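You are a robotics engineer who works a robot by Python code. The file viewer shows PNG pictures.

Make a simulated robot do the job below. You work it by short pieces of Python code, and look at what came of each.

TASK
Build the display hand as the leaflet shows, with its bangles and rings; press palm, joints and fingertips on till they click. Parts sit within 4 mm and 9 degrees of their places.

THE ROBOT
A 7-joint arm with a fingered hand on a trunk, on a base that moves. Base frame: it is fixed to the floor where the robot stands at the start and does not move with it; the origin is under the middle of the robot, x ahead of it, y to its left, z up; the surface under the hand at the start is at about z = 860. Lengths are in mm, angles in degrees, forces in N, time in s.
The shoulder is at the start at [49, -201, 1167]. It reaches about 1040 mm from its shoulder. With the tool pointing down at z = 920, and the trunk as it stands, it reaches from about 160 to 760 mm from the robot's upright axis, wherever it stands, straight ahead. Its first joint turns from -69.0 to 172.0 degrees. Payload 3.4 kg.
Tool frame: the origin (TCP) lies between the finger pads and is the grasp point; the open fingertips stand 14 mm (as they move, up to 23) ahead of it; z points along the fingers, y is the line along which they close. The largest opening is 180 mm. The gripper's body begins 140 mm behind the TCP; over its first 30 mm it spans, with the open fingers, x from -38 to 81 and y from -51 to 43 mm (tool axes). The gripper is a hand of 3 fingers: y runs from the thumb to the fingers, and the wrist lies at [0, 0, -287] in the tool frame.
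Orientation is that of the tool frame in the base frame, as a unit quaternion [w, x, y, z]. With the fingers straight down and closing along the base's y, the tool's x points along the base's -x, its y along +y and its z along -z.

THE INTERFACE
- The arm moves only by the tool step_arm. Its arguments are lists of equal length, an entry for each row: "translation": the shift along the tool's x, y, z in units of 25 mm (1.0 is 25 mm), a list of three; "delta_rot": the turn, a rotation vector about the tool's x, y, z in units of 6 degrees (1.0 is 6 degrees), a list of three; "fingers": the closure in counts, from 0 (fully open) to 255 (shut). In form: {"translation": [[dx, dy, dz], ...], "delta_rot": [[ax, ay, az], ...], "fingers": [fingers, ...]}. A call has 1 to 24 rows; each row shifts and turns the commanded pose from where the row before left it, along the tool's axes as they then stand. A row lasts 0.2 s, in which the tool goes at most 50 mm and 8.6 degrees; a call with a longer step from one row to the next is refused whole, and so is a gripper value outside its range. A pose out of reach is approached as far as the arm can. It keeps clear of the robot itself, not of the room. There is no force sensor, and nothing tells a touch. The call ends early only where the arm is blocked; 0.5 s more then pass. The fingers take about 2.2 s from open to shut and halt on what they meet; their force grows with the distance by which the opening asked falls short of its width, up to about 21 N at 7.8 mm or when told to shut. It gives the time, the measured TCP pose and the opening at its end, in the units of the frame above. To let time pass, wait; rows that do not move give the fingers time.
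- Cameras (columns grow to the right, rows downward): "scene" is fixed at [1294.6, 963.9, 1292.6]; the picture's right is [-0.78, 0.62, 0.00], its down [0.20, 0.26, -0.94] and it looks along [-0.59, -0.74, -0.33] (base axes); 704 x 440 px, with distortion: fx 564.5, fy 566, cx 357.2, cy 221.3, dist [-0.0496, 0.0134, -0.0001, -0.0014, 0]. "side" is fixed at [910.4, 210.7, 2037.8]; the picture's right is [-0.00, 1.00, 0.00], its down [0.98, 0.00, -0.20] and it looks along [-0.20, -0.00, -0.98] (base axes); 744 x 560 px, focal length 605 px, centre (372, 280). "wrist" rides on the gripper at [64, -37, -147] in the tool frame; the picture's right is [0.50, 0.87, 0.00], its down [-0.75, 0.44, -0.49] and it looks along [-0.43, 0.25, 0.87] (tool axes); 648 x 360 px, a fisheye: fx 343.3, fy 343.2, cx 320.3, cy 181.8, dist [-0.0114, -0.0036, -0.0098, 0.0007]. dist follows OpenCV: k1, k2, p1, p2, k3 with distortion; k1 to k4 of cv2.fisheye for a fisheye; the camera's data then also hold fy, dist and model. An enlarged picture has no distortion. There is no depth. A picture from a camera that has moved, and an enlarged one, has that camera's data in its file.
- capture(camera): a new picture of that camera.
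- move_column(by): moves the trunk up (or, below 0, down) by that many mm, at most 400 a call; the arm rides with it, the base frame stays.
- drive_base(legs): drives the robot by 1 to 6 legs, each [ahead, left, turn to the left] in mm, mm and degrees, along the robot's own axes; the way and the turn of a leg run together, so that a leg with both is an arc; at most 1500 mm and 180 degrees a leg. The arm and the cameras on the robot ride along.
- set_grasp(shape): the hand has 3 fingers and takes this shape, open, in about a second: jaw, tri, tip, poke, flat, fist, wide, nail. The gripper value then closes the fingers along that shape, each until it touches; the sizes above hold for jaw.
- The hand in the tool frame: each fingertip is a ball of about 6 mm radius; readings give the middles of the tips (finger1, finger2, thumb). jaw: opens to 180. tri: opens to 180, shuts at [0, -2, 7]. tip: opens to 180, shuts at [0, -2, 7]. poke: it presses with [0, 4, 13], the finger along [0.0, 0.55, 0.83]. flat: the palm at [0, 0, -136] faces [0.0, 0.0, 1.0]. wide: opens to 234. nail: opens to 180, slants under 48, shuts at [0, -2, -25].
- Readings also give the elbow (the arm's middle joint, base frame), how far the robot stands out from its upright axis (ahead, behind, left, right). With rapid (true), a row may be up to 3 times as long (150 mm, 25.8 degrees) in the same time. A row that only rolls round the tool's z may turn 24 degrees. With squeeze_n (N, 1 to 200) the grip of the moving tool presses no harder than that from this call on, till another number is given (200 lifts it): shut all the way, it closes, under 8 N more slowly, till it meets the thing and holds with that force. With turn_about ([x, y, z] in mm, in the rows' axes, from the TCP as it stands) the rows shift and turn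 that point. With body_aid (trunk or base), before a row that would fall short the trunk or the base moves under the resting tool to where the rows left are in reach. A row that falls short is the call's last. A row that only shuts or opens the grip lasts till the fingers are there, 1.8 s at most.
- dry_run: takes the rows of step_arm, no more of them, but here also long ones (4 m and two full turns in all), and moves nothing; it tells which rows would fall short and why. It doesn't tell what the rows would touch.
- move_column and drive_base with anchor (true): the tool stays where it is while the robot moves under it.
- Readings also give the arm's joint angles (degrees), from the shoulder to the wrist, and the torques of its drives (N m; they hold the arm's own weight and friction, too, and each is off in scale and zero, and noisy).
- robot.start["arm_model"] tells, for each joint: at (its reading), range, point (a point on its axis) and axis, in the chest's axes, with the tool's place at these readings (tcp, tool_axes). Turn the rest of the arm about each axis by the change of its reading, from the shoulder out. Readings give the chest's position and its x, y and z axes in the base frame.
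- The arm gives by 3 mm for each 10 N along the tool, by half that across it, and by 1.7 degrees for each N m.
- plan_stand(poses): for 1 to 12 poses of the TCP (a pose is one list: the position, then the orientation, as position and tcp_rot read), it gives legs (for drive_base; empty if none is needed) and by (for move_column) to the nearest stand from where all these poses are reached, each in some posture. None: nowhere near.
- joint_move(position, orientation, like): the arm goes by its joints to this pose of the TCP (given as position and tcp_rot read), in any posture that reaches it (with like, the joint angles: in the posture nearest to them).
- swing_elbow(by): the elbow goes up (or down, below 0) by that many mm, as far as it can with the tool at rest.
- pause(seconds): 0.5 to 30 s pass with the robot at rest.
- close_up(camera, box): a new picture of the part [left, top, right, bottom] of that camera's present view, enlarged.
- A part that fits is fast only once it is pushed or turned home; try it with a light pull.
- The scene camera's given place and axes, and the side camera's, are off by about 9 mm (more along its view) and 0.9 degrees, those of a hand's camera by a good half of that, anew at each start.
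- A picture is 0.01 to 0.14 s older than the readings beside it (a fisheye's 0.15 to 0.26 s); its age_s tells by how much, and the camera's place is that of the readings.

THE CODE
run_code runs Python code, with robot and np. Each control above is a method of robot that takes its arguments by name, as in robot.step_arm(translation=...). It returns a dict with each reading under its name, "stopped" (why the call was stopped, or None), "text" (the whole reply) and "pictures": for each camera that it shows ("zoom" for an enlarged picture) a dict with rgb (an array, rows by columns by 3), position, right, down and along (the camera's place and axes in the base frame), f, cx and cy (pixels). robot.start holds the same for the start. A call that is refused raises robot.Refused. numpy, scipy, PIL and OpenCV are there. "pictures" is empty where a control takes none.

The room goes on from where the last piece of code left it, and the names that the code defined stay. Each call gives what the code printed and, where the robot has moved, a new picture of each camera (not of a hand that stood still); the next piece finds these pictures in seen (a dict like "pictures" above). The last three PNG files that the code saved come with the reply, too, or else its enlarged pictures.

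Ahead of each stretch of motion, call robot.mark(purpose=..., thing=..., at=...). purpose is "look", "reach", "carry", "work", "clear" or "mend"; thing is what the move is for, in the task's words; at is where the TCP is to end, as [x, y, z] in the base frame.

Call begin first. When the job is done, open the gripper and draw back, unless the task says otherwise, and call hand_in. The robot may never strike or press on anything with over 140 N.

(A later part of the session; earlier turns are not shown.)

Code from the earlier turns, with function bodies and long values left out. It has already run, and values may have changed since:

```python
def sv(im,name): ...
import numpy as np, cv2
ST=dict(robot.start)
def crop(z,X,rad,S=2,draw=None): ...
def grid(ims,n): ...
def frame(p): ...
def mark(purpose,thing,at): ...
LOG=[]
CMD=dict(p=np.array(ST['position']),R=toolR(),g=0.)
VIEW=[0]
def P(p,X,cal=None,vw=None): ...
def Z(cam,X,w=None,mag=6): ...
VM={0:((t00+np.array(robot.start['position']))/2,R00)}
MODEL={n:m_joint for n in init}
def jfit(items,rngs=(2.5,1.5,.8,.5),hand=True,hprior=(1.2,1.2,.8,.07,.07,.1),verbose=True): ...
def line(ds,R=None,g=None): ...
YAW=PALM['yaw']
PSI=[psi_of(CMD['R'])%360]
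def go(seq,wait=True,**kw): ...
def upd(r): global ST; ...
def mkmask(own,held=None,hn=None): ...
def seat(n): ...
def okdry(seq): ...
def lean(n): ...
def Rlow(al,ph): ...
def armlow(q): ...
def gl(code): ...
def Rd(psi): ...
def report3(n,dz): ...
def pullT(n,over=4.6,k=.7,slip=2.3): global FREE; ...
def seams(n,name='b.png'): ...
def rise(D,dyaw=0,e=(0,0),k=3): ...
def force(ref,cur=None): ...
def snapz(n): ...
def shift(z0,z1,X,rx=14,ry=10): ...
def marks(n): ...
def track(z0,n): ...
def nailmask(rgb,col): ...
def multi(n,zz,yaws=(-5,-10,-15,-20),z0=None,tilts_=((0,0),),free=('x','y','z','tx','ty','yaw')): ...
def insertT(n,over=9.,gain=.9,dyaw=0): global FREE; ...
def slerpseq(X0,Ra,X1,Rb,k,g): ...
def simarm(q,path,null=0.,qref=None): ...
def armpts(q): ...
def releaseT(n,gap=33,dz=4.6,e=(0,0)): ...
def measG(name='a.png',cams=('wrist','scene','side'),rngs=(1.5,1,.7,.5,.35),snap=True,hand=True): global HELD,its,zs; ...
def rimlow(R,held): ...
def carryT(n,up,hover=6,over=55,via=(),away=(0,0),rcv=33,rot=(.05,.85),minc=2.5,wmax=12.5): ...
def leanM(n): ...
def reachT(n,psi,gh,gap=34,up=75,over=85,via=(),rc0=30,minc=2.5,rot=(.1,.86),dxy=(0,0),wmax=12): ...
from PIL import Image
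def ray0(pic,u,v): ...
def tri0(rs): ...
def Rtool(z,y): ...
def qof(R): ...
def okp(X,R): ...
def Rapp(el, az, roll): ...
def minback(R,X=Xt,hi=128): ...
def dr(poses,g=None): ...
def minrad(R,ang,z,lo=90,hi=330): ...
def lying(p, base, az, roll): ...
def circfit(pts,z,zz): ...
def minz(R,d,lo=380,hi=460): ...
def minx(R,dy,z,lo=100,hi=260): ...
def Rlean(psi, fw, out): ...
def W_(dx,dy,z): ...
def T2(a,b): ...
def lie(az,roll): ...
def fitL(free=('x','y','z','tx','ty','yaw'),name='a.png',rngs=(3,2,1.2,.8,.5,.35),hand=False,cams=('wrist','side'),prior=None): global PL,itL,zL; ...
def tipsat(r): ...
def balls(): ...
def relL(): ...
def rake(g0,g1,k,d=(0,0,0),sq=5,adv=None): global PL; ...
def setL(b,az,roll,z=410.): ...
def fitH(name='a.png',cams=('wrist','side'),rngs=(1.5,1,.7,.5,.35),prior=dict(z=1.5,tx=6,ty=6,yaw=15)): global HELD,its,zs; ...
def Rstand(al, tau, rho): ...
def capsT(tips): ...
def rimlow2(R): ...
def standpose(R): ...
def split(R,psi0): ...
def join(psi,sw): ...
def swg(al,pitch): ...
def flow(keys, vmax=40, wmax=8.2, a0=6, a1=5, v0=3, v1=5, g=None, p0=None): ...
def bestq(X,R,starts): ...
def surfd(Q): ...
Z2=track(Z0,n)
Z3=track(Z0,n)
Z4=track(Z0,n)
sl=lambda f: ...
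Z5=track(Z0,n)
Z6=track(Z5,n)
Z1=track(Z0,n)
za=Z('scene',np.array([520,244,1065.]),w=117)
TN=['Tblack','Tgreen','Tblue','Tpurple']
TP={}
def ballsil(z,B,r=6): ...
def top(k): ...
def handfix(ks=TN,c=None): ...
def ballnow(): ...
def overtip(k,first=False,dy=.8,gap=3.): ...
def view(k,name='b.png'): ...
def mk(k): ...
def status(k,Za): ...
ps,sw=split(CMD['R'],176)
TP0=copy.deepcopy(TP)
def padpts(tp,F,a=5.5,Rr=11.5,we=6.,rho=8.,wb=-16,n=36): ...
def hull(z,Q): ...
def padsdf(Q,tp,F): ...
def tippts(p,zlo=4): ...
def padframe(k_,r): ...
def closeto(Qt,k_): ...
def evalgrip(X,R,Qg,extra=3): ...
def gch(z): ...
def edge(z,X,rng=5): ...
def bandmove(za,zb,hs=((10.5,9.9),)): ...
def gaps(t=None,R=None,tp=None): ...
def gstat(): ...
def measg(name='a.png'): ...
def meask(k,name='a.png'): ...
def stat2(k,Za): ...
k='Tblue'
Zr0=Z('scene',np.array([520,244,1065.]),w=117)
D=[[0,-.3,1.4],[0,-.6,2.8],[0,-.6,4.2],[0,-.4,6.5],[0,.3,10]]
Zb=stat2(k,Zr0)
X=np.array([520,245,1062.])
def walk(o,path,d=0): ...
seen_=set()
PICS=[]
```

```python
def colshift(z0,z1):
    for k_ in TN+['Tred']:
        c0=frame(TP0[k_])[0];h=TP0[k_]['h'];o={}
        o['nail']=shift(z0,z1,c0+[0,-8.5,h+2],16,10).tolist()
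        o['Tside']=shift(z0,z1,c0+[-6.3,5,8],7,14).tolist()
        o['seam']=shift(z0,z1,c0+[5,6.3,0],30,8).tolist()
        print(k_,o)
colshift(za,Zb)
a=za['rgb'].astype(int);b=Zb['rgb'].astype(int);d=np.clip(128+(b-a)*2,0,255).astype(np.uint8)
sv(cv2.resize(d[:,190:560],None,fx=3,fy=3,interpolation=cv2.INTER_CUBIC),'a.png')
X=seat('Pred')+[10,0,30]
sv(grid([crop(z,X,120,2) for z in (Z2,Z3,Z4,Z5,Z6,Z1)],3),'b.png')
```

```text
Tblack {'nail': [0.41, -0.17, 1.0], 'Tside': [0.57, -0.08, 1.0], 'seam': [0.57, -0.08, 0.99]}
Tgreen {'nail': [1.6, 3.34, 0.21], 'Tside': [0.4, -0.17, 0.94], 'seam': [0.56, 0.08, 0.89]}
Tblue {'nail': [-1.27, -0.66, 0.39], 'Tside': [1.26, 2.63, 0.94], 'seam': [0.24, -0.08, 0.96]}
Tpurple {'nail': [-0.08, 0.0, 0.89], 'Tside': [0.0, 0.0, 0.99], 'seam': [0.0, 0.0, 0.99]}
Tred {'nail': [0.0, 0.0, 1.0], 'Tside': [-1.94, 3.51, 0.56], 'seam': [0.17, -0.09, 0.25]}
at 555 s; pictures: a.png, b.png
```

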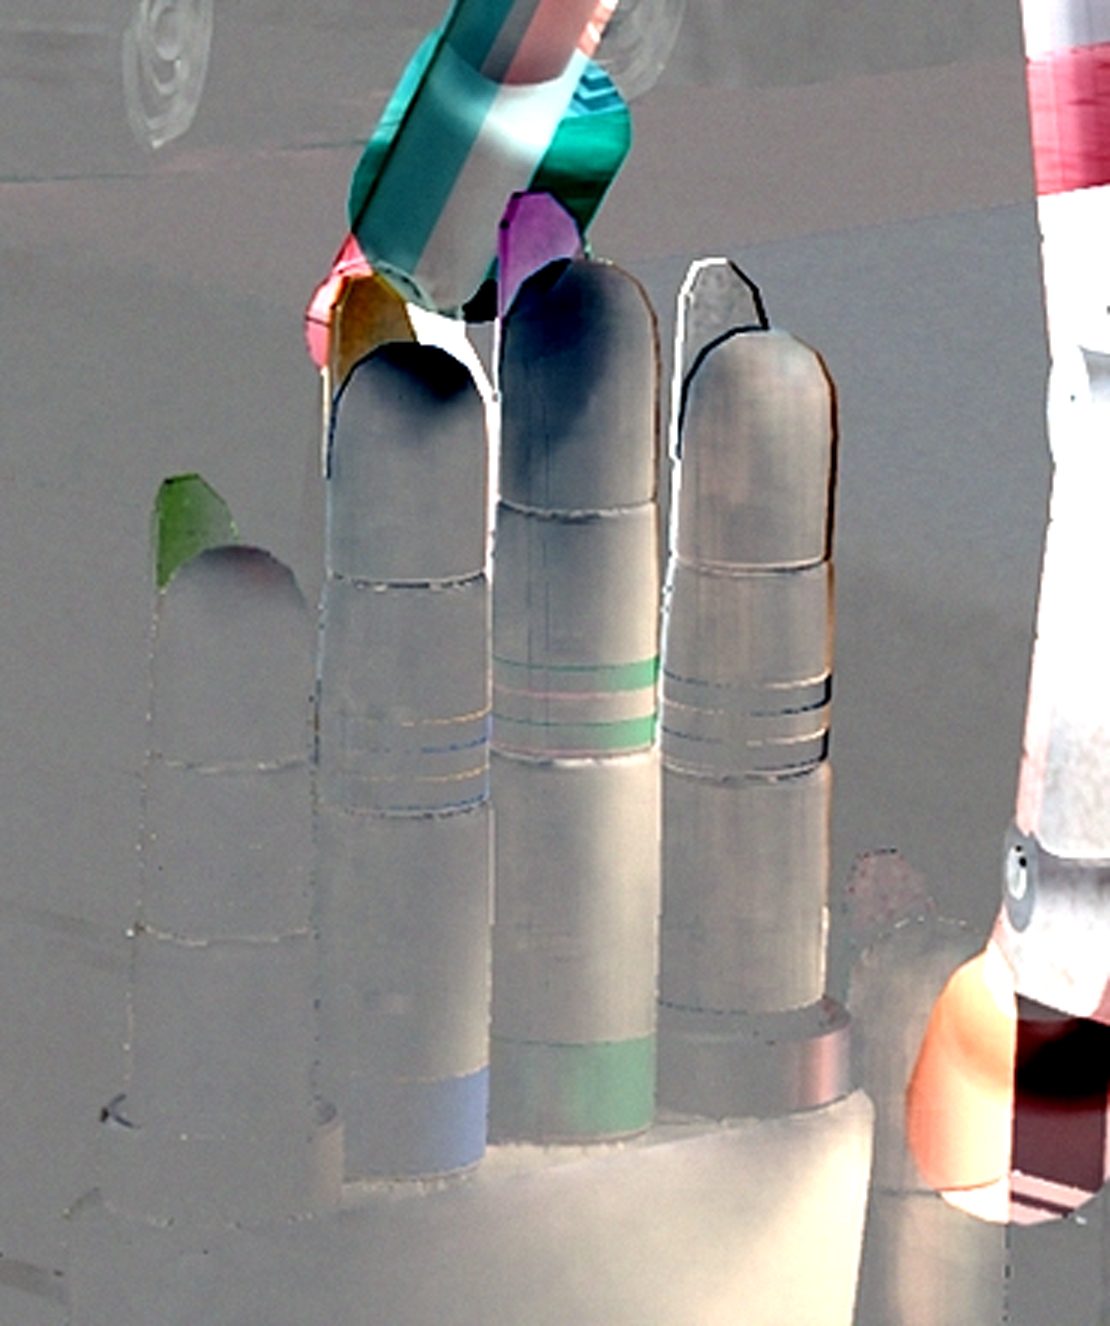

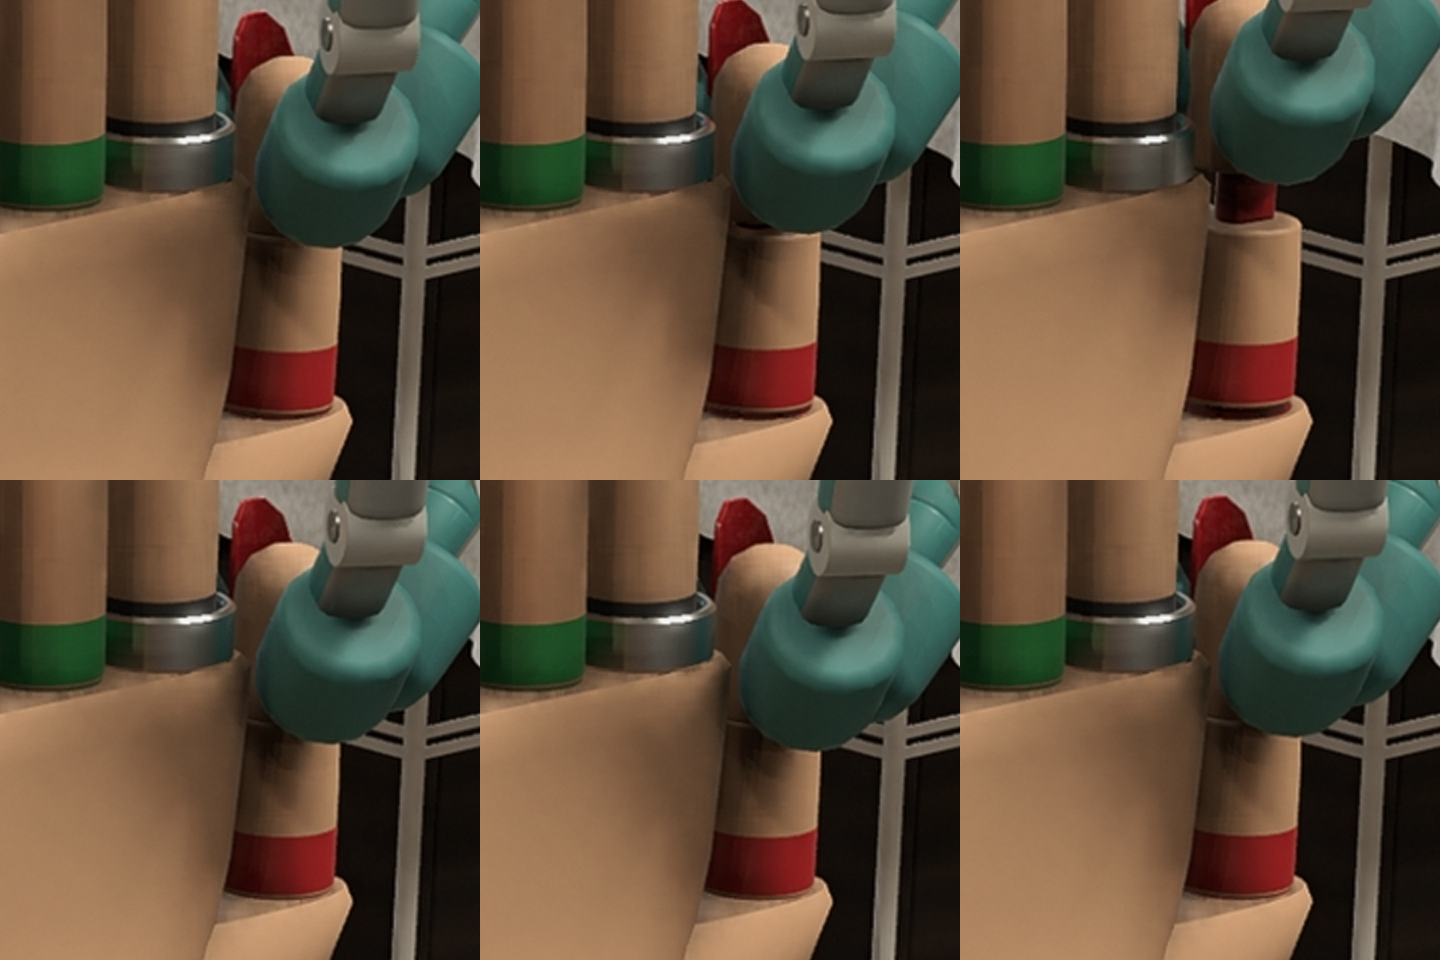

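```python
k='Tpurple';G=top(k)+[0,1.,9.3]-np.array([-1.4,1.,-6.3]);p=CMD['p'].copy();print(G)
seq=flow([(np.r_[p[0]+10,244,1122],ps,sw),(np.r_[G[0]-.5,243,1113],ps,sw),(G,ps,sw)],vmax=14)
for s in seq: print(s[0].round(1),gaps(s[0]+np.array([-1.9,.5,1.]),s[1],np.array([.3,.3,7.3])))
okdry(seq)
mark('reach','purple fingertip',G.round(1).tolist());go(seq)
meask(k);FREEQ=list(ST['joint torques']);FREE=VM[VIEW[0]][0][2]-CMD['p'][2];Zr0=Z('scene',np.array([520,244,1065.]),w=117)
```

```text
[ 554.96  241.81 1098.13]
[ 536.5  243.7 1121.9] {'Tblack': 40.51, 'Tgreen': 15.42, 'Tblue': 7.48, 'Tpurple': 25.83}
[ 546.9  243.8 1120.5] {'Tblack': 49.84, 'Tgreen': 23.9, 'Tblue': 9.33, 'Tpurple': 22.84}
[ 554.6  242.9 1111.5] {'Tblack': 54.47, 'Tgreen': 28.83, 'Tblue': 7.91, 'Tpurple': 14.39}
[ 554.9  242.1 1102.6] {'Tblack': 53.25, 'Tgreen': 28.55, 'Tblue': 4.9, 'Tpurple': 6.03}
[ 555.   241.8 1098.1] {'Tblack': 52.91, 'Tgreen': 28.53, 'Tblue': 4.44, 'Tpurple': 2.0}
t 556.9 pos [ 553.83  241.43 1098.72] err [-1.13 -0.39  0.59] [0.21 0.05 0.02] gap 0.2 q [ 125   14 -103   70  -62   95  -33] tq [24.18, -0.05, 7.32]
  Tpurple {'x': 554.37, 'y': 242.25, 'z': 1061.26, 'tx': -0.43, 'ty': -0.35} ['wr 32/76 0.08', 'sc 28/72 0.08']
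top off [ 0.68  0.6  -0.22] base off [ 0.68  0.37 -0.22] ball-top [-0.91 -0.3   8.44] {'Tblack': 52.86, 'Tgreen': 28.53, 'Tblue': 4.45, 'Tpurple': 1.07}
at 557 s; pictures: scene, wrist, side, a.png
```

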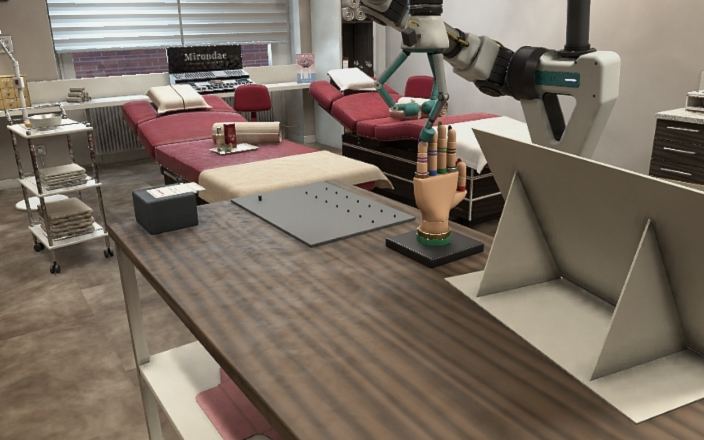

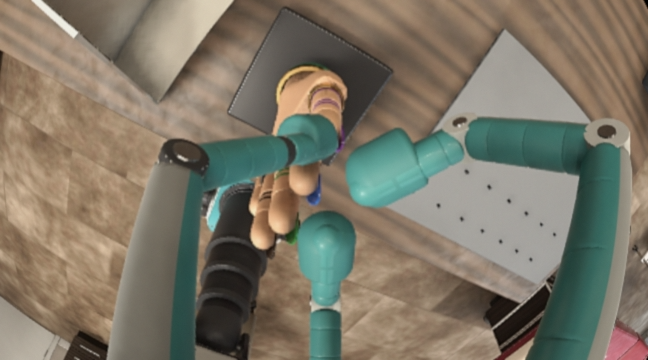

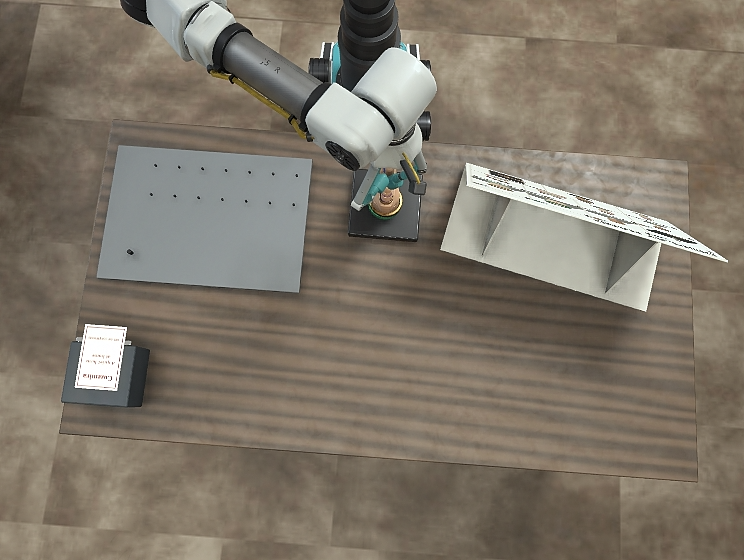

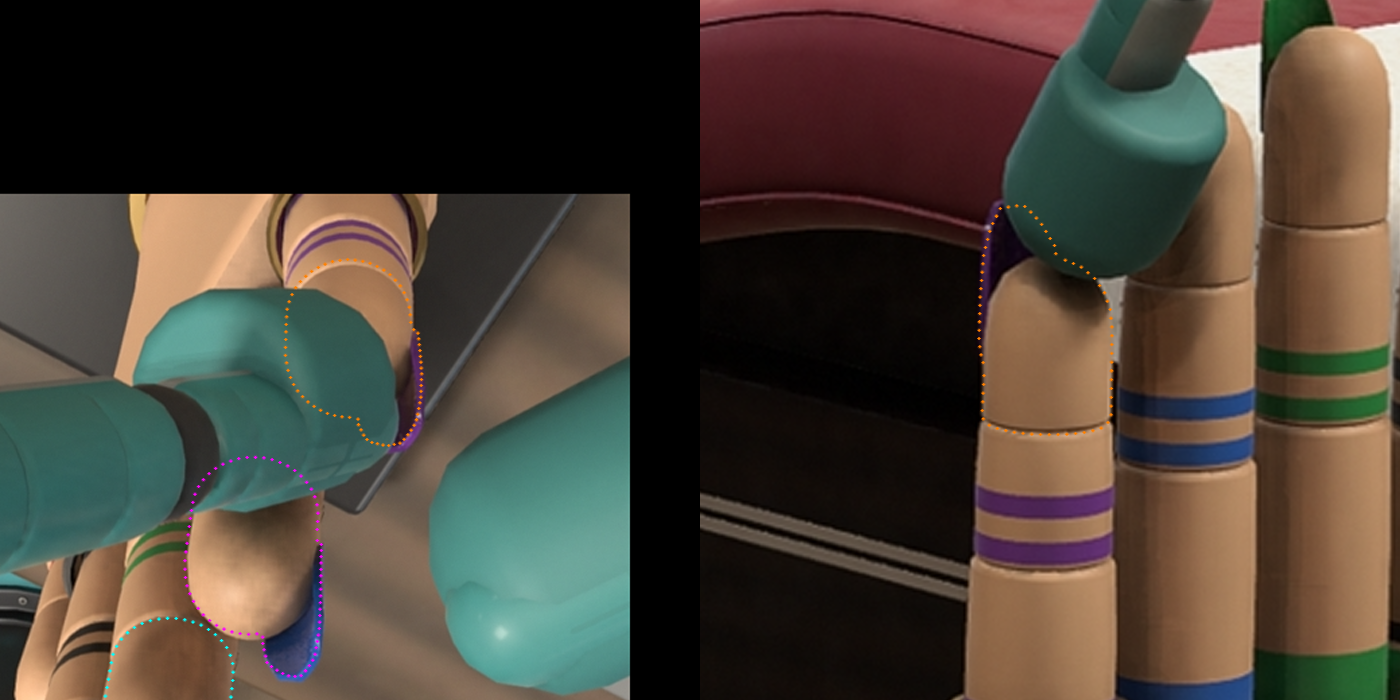

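```python
TP[k]=dict(TP0[k])
D=[[.3,.6,-1.5],[.4,.7,-3.3],[.6,.9,-5.6],[.8,1.1,-7.9],[1.0,1.3,-10],[1.1,1.4,-11.6]]
mark('work','purple fingertip and joints: press home',(CMD['p']+D[-1]).round(1).tolist())
go(line(D));Zb=stat2(k,Zr0);meask(k)
```

```text
t 559.1 pos [ 553.96  243.34 1095.93] err [-2.1   0.13  9.4 ] [ 0.53 -0.13 -0.14] gap 0.2 q [ 124   14 -103   70  -62   94  -33] tq [15.35, -2.14, 1.15]
side [ 0.08 -0.41  1.  ] T seam [ 0.16 -0.24  0.97] M [-0.16 -0.16  1.  ] P [ 0.39 -0.08  0.98] force [ -0.3  -0.5 -17.3] gives 8.81 [-0.4, 0.7, 6.8]
  Tpurple {'x': 553.8, 'y': 241.53, 'z': 1061.59, 'tx': -0.43, 'ty': 0.16} ['wr 38/76 0.10', 'sc 35/72 0.20']
top off [ 0.3  -0.13  0.11] base off [ 0.1  -0.36  0.11] ball-top [-0.87  2.56  5.91] {'Tblack': 52.48, 'Tgreen': 28.43, 'Tblue': 4.62, 'Tpurple': 0.56}
at 559 s; pictures: scene, wrist, side, a.png
```

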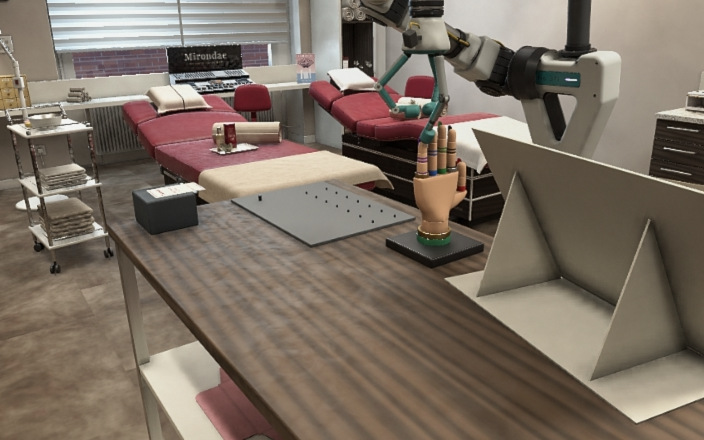

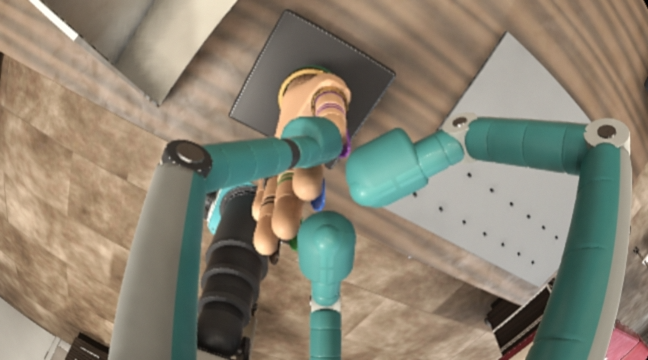

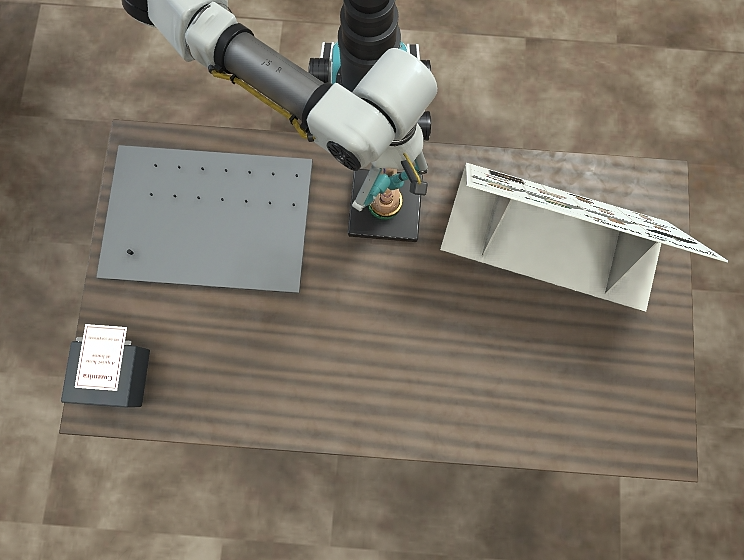

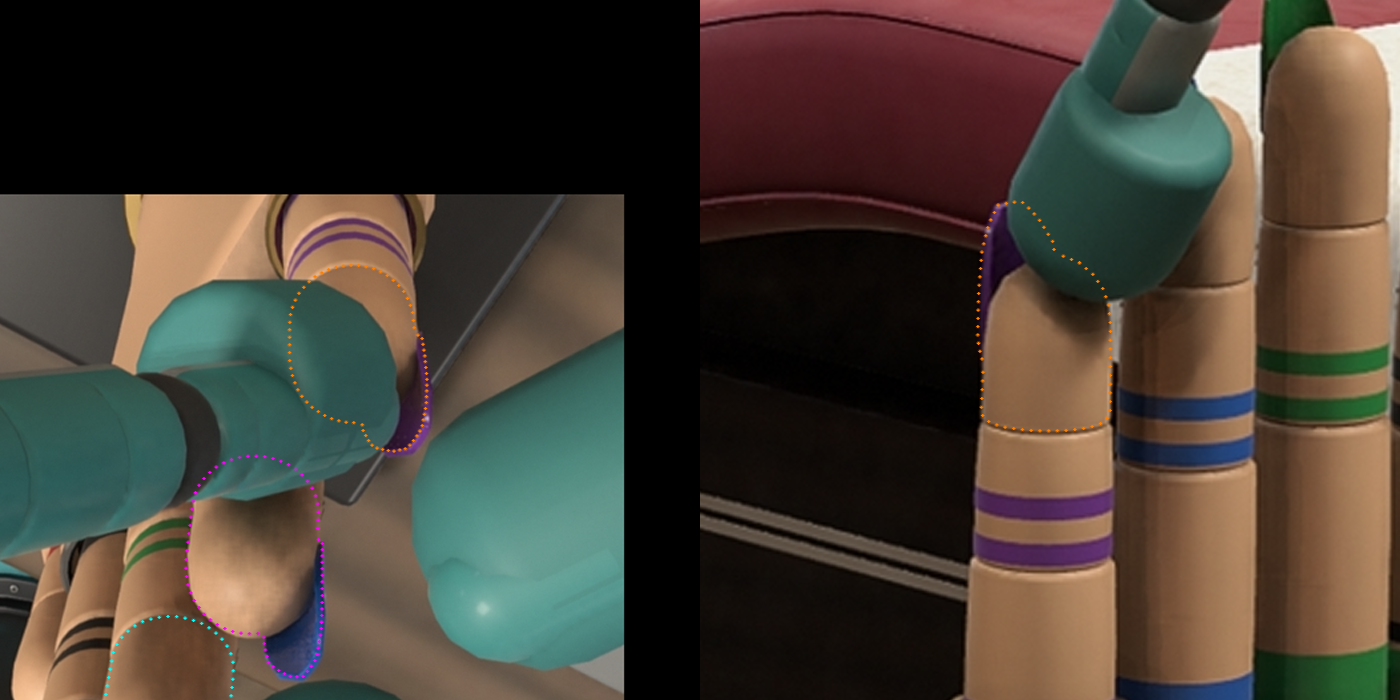

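```python
mark('work','purple fingertip and joints: press home',(CMD['p']+[.1,.1,-1.6]).round(1).tolist())
go(line([[.1,.1,-1.6],[.1,.1,-1.6]]),wait=False);print('force',force(FREEQ))
D=[[-.4,-.7,2.5],[-.8,-1.4,5],[-1.1,-1.9,7.3],[-1.2,-2.1,9.2],[-1.2,-2.1,11],[-1.0,-1.6,14],[-.6,-.8,18]]
mark('clear','purple fingertip',(CMD['p']+D[-1]).round(1).tolist())
go(line(D));Zb=stat2(k,Zr0);TP[k]=dict(TP0[k]);meask(k);colshift(Zr0,Zb)
```

```text
t 559.7 pos [ 554.83  244.76 1095.87] err [-1.33  1.44 10.95] [ 0.61 -0.19  0.02] gap 0.2 q [ 124   14 -103   69  -62   94  -33] tq [13.92, -2.6, 0.58]
force [  1.    0.5 -19.9]
t 562.0 pos [ 555.26  242.42 1103.77] err [-0.3  -0.09  0.85] [ 0.25  0.07 -0.13] gap 0.2 q [ 125   14 -102   69  -62   96  -33] tq [24.48, 0.36, 7.24]
side [ 0.23 -0.24  1.  ] T seam [ 0.16 -0.24  0.98] M [ 0.   -0.16  1.  ] P [0. 0. 1.] force [-0.3 -0.7  0.4] gives 0.25 [0.6, 0.1, 8.4]
  Tpurple {'x': 554.25, 'y': 242.27, 'z': 1061.6, 'tx': 0.36, 'ty': -1.28} ['wr 40/76 0.07', 'sc 34/72 0.07']
top off [0.22 0.32 0.11] base off [0.56 0.38 0.12] ball-top [ 1.51  1.21 12.35] {'Tblack': 55.1, 'Tgreen': 30.63, 'Tblue': 6.86, 'Tpurple': 5.2}
Tblack {'nail': [0.0, 0.0, 1.0], 'Tside': [0.0, 0.17, 1.0], 'seam': [0.0, 0.0, 1.0]}
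Tgreen {'nail': [0.08, 0.0, 0.99], 'Tside': [0.0, 0.0, 0.99], 'seam': [0.0, 0.0, 1.0]}
Tblue {'nail': [-1.11, 3.3, 0.56], 'Tside': [0.08, 0.0, 0.99], 'seam': [0.0, -0.08, 0.99]}
Tpurple {'nail': [0.31, -0.08, 0.7], 'Tside': [0.16, 0.0, 0.98], 'seam': [0.16, -0.24, 0.98]}
Tred {'nail': [0.0, 0.0, 1.0], 'Tside': [0.0, 0.26, 1.0], 'seam': [0.0, 0.0, 1.0]}
at 562 s; pictures: scene, wrist, side, a.png
```

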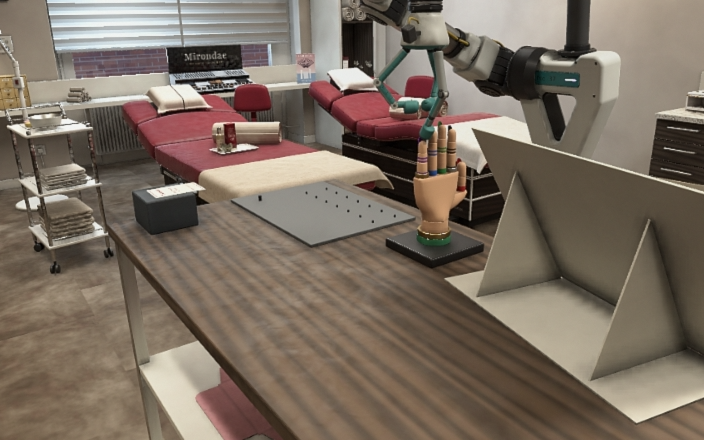

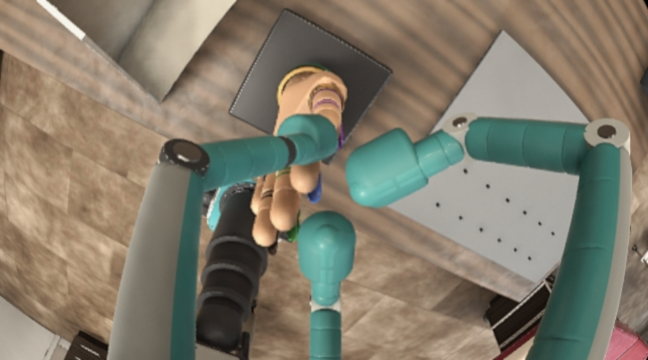

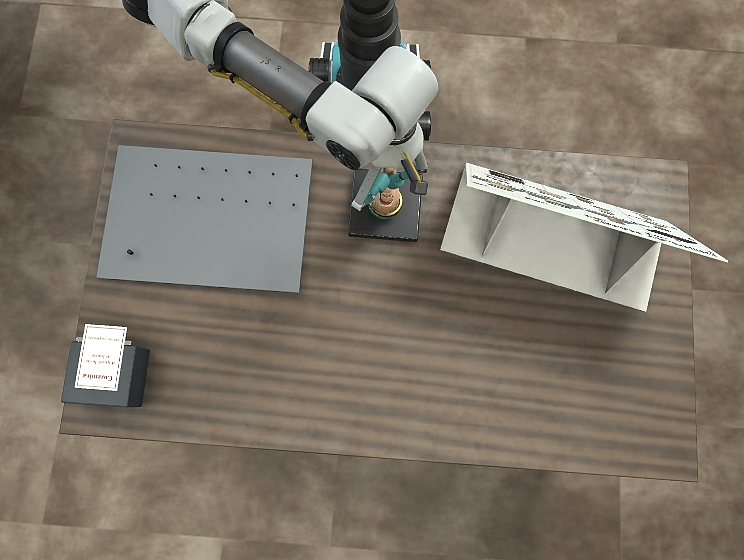

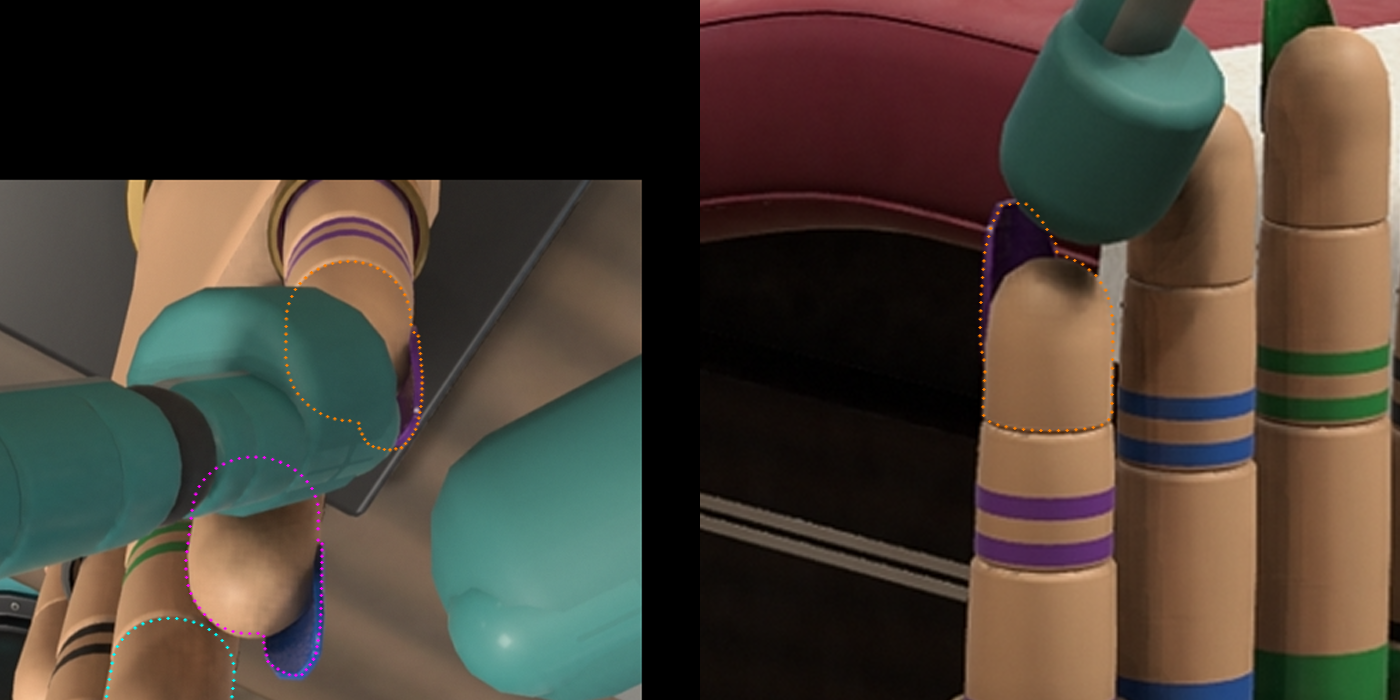

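```python
p=CMD['p'].copy();X=np.array([490,70,1175.])
seq=flow([(p+[1,1,28],ps,sw),(np.array([550,225,1162.]),ps,sw),(X,ps-8,sw)],vmax=38,a0=7,a1=6)
for s in seq: print(s[0].round(1),min(gaps(s[0]+np.array([-1.,.5,1.]),s[1],np.array([.3,.3,7.3])).values()))
okdry(seq)
mark('clear','display hand',X.tolist());go(seq,wait=False);PSI[0]=168
r=robot.set_grasp(shape='jaw');print(r['text'][:300]);r=robot.pause(seconds=.5);upd(r);print(ST['fingertips'],ST['finger_gap'])
```

```text
[ 556.   243.  1108.7] 8.77
[ 556.5  243.5 1120.7] 15.74
[ 556.1  242.2 1138.6] 27.16
[ 551.8  230.1 1158.8] 39.72
[ 541.9  203.  1167. ] 49.44
[ 529.6  170.7 1171.3] 70.13
[ 518.3  141.7 1173.4] 92.2
[ 508.9  117.6 1174.4] 112.31
[ 501.3   98.4 1174.8] 129.11
[ 495.6   84.1 1175. ] 142.19
[ 491.8   74.6 1175. ] 151.02
[ 490.   70. 1175.] 155.37
t 564.9 pos [ 489.12   70.03 1173.79] err [-0.88  0.03 -1.21] [ 0.23  0.22 -0.03] gap 0.2 q [ 134   38 -102   86  -60  104  -30] tq [20.06, -5.7, 7.08]
t: 565.8
position: [488.9, 70.2, 1173.4]
tcp_rot: [-0.003, 0.995, -0.104, -0.001]
finger_gap: 177.5
shape: jaw
fingertips: [[78.5, 46.2, 8.2], [-78.9, 44.8, 8.2], [0.1, -95.8, 7.0]]
joint angles: [134.5, 37.5, -102.0, 85.6, -60.4, 104.3, -29.7]
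joint torques: [20.17, -5.19, 7.34, -3.73, 0.59, 0.16, 
t 566.3 pos [ 489.18   70.11 1173.76] err [-0.82  0.11 -1.24] [ 0.22  0.24 -0.03] gap 179.3 q [ 134   38 -102   86  -60  104  -30] tq [20.36, -5.41, 7.36]
[[83.1, 47.6, 7.8], [-82.6, 47.9, 6.9], [0.1, -95.5, 7.2]] 179.3
at 566 s; pictures: scene, wrist, side
```

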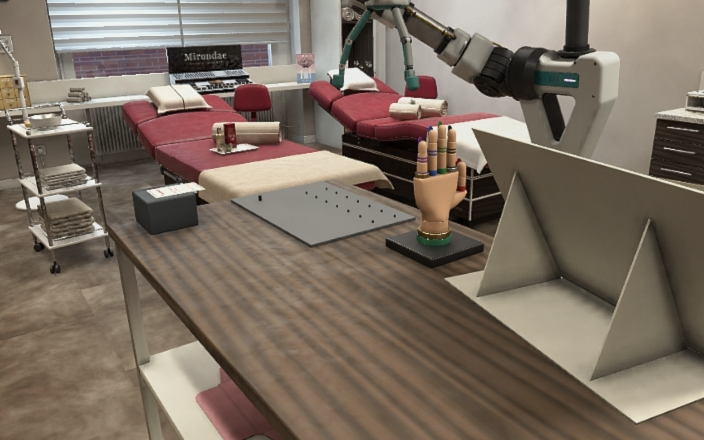

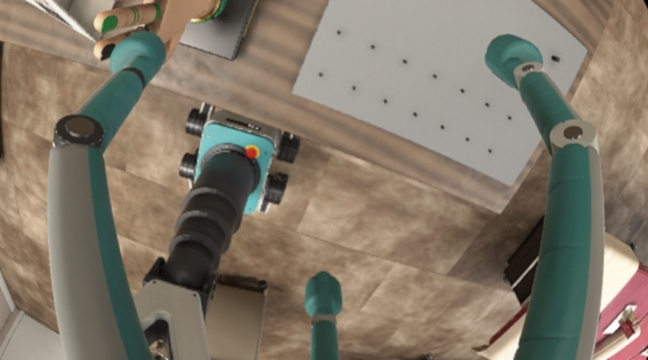

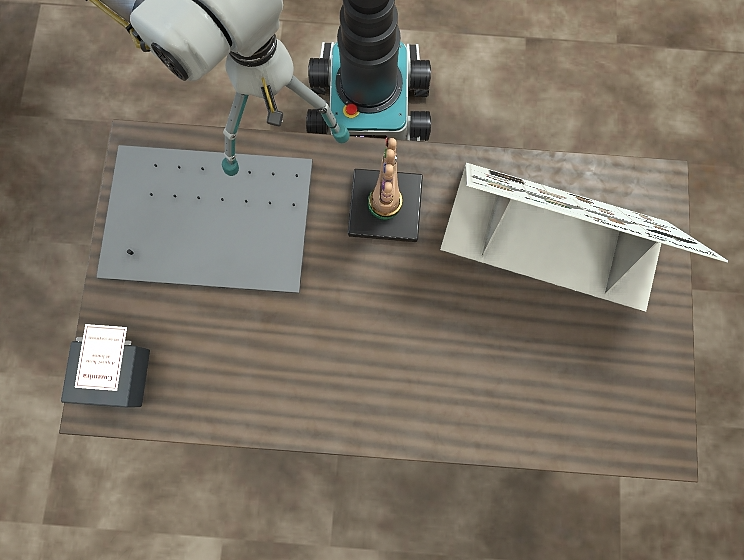

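```python
c=np.array([518,244,1085.]);zz=[Z('scene',c),Z('side',c)]
for kk in TN+['Tred']:
    z_=zz if kk!='Tred' else [Z('scene',seat(kk)+[0,0,15]),Z('side',seat(kk)+[0,0,15])]
    it=jfit([dict(n=kk,m=MODEL[kk],p=dict(TP0[kk]),free=['x','y','z','tx','ty','yaw'],zs=z_,mask=mkmask(kk),prior=dict(tx=2,ty=2,yaw=5))],rngs=(1.5,1,.6,.4),hand=False)[0]
    c0,Rp=frame(it['p']);T_=c0+Rp[:,2]*it['p']['h'];print('   foot off ideal line',(c0-seat('P'+kk[1:]))[:2],'crown off',(T_-seat('P'+kk[1:]))[:2],'dz',round(c0[2]-seat(kk)[2],2),'yaw off',round(it['p']['yaw']-YAW,1))
z1=Z('scene',np.array([512,244,1058.]),w=117);z2=Z('scene',np.array([512,244,935.]),w=117)
sv(np.vstack([cv2.resize(z['rgb'][:,150:560],None,fx=2.2,fy=2.2,interpolation=cv2.INTER_CUBIC) for z in (z1,z2)]),'a.png')
z3=Z('side',np.array([512,244,1000.]));Image.fromarray(z3['rgb']).resize((1116,840),Image.LANCZOS).save('b.png')
import os;print([f for f in os.listdir('.') if f.endswith('.png')][:60])
```

```text
Tblack {'x': 481.77, 'y': 248.06, 'z': 1073.07, 'tx': -0.87, 'ty': -0.52, 'yaw': 85.8} ['sc 63/74 0.09', 'si 70/89 0.10']
   foot off ideal line [-0.23  1.03] crown off [-0.44  1.38] dz 0.39 yaw off -0.0
  Tgreen {'x': 505.54, 'y': 244.61, 'z': 1081.41, 'tx': -0.71, 'ty': 1.25, 'yaw': 85.98} ['sc 55/75 0.10', 'si 54/87 0.15']
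   foot off ideal line [-0.51 -0.68] crown off [ 0.04 -0.37] dz -0.07 yaw off 0.1
  Tblue {'x': 529.72, 'y': 243.76, 'z': 1077.12, 'tx': 0.45, 'ty': -0.4, 'yaw': 86.67} ['sc 53/73 0.11', 'si 69/79 0.06']
   foot off ideal line [-0.37  0.23] crown off [-0.53  0.04] dz -0.12 yaw off 0.8
  Tpurple {'x': 553.98, 'y': 242.26, 'z': 1061.76, 'tx': -0.59, 'ty': 0.26, 'yaw': 82.94} ['sc 44/71 0.13', 'si 73/77 0.07']
   foot off ideal line [-0.16  0.48] crown off [-0.07  0.69] dz 0.27 yaw off -2.9
  Tred {'x': 452.11, 'y': 249.7, 'z': 1000.84, 'tx': 0.0, 'ty': -0.37, 'yaw': 86.67} ['sc 56/75 0.05', 'si 19/83 0.11']
   foot off ideal line [0.12 0.48] crown off [-0.06  0.48] dz 0.54 yaw off 0.8
['s0.png', 'a.png', 'c.png', 's2.png', 's1.png', 'b.png']
at 566 s; pictures: a.png, b.png
```

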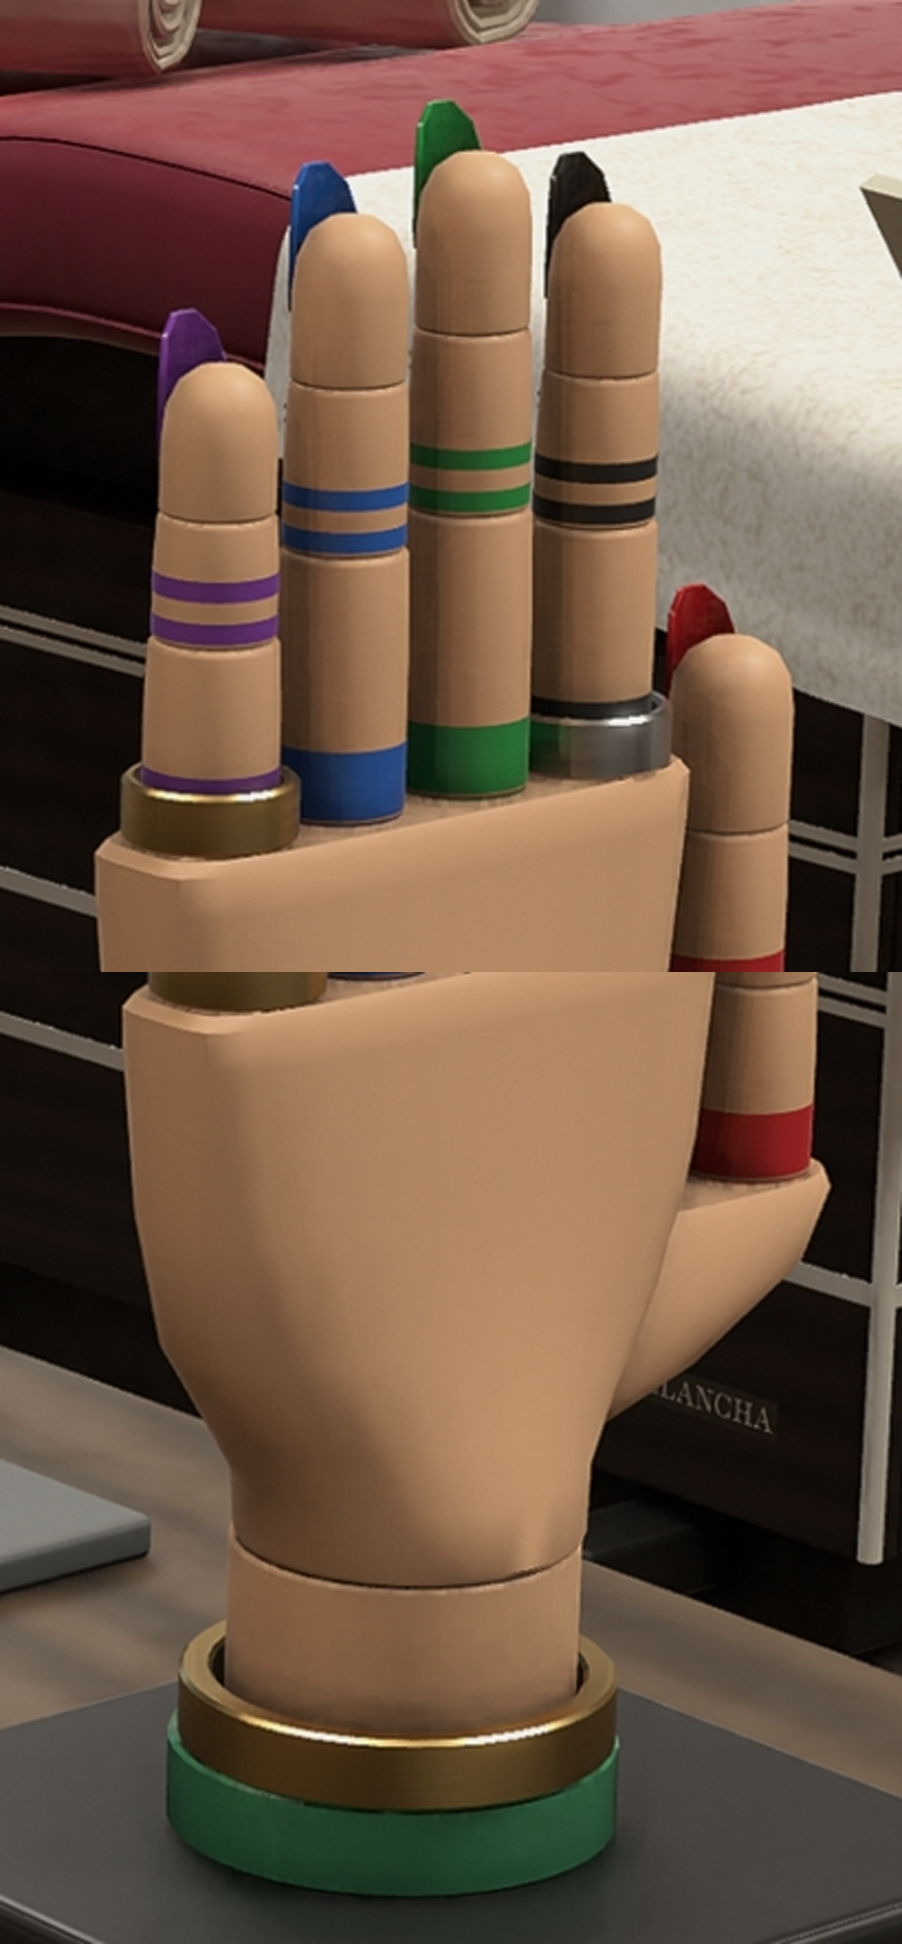

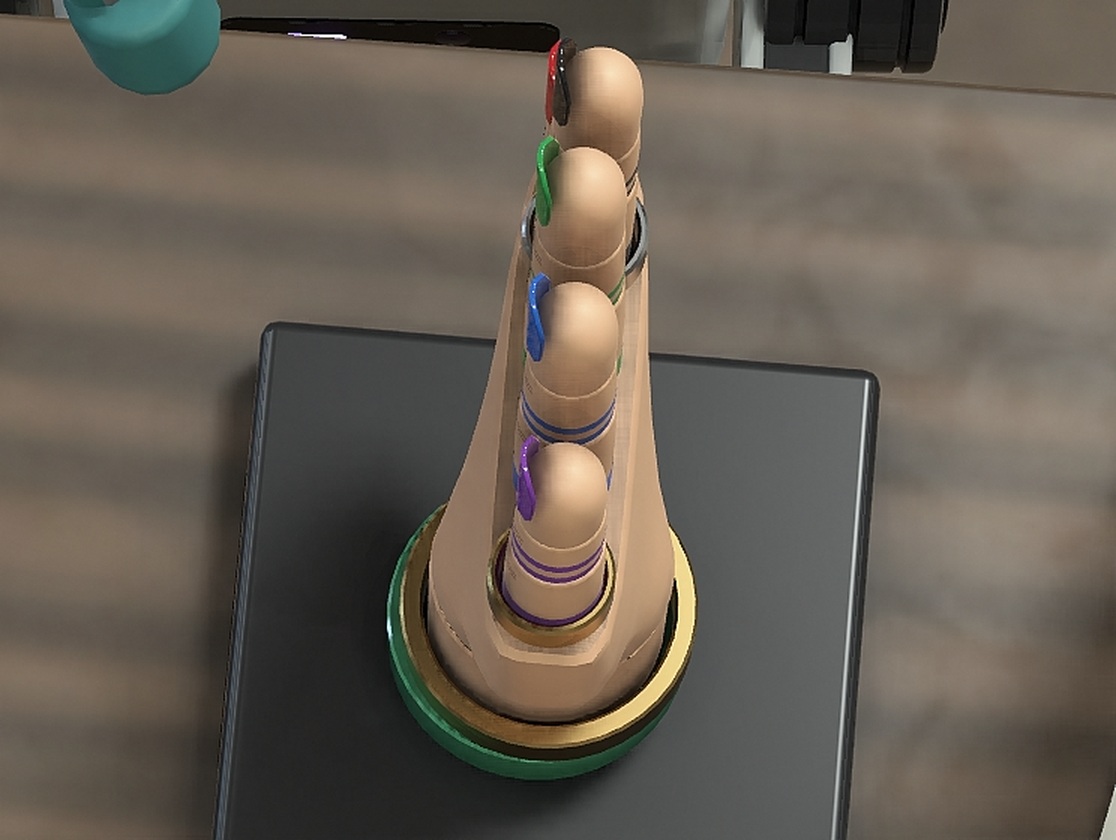

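Request:
hand_in()

```text
Handed in.
```

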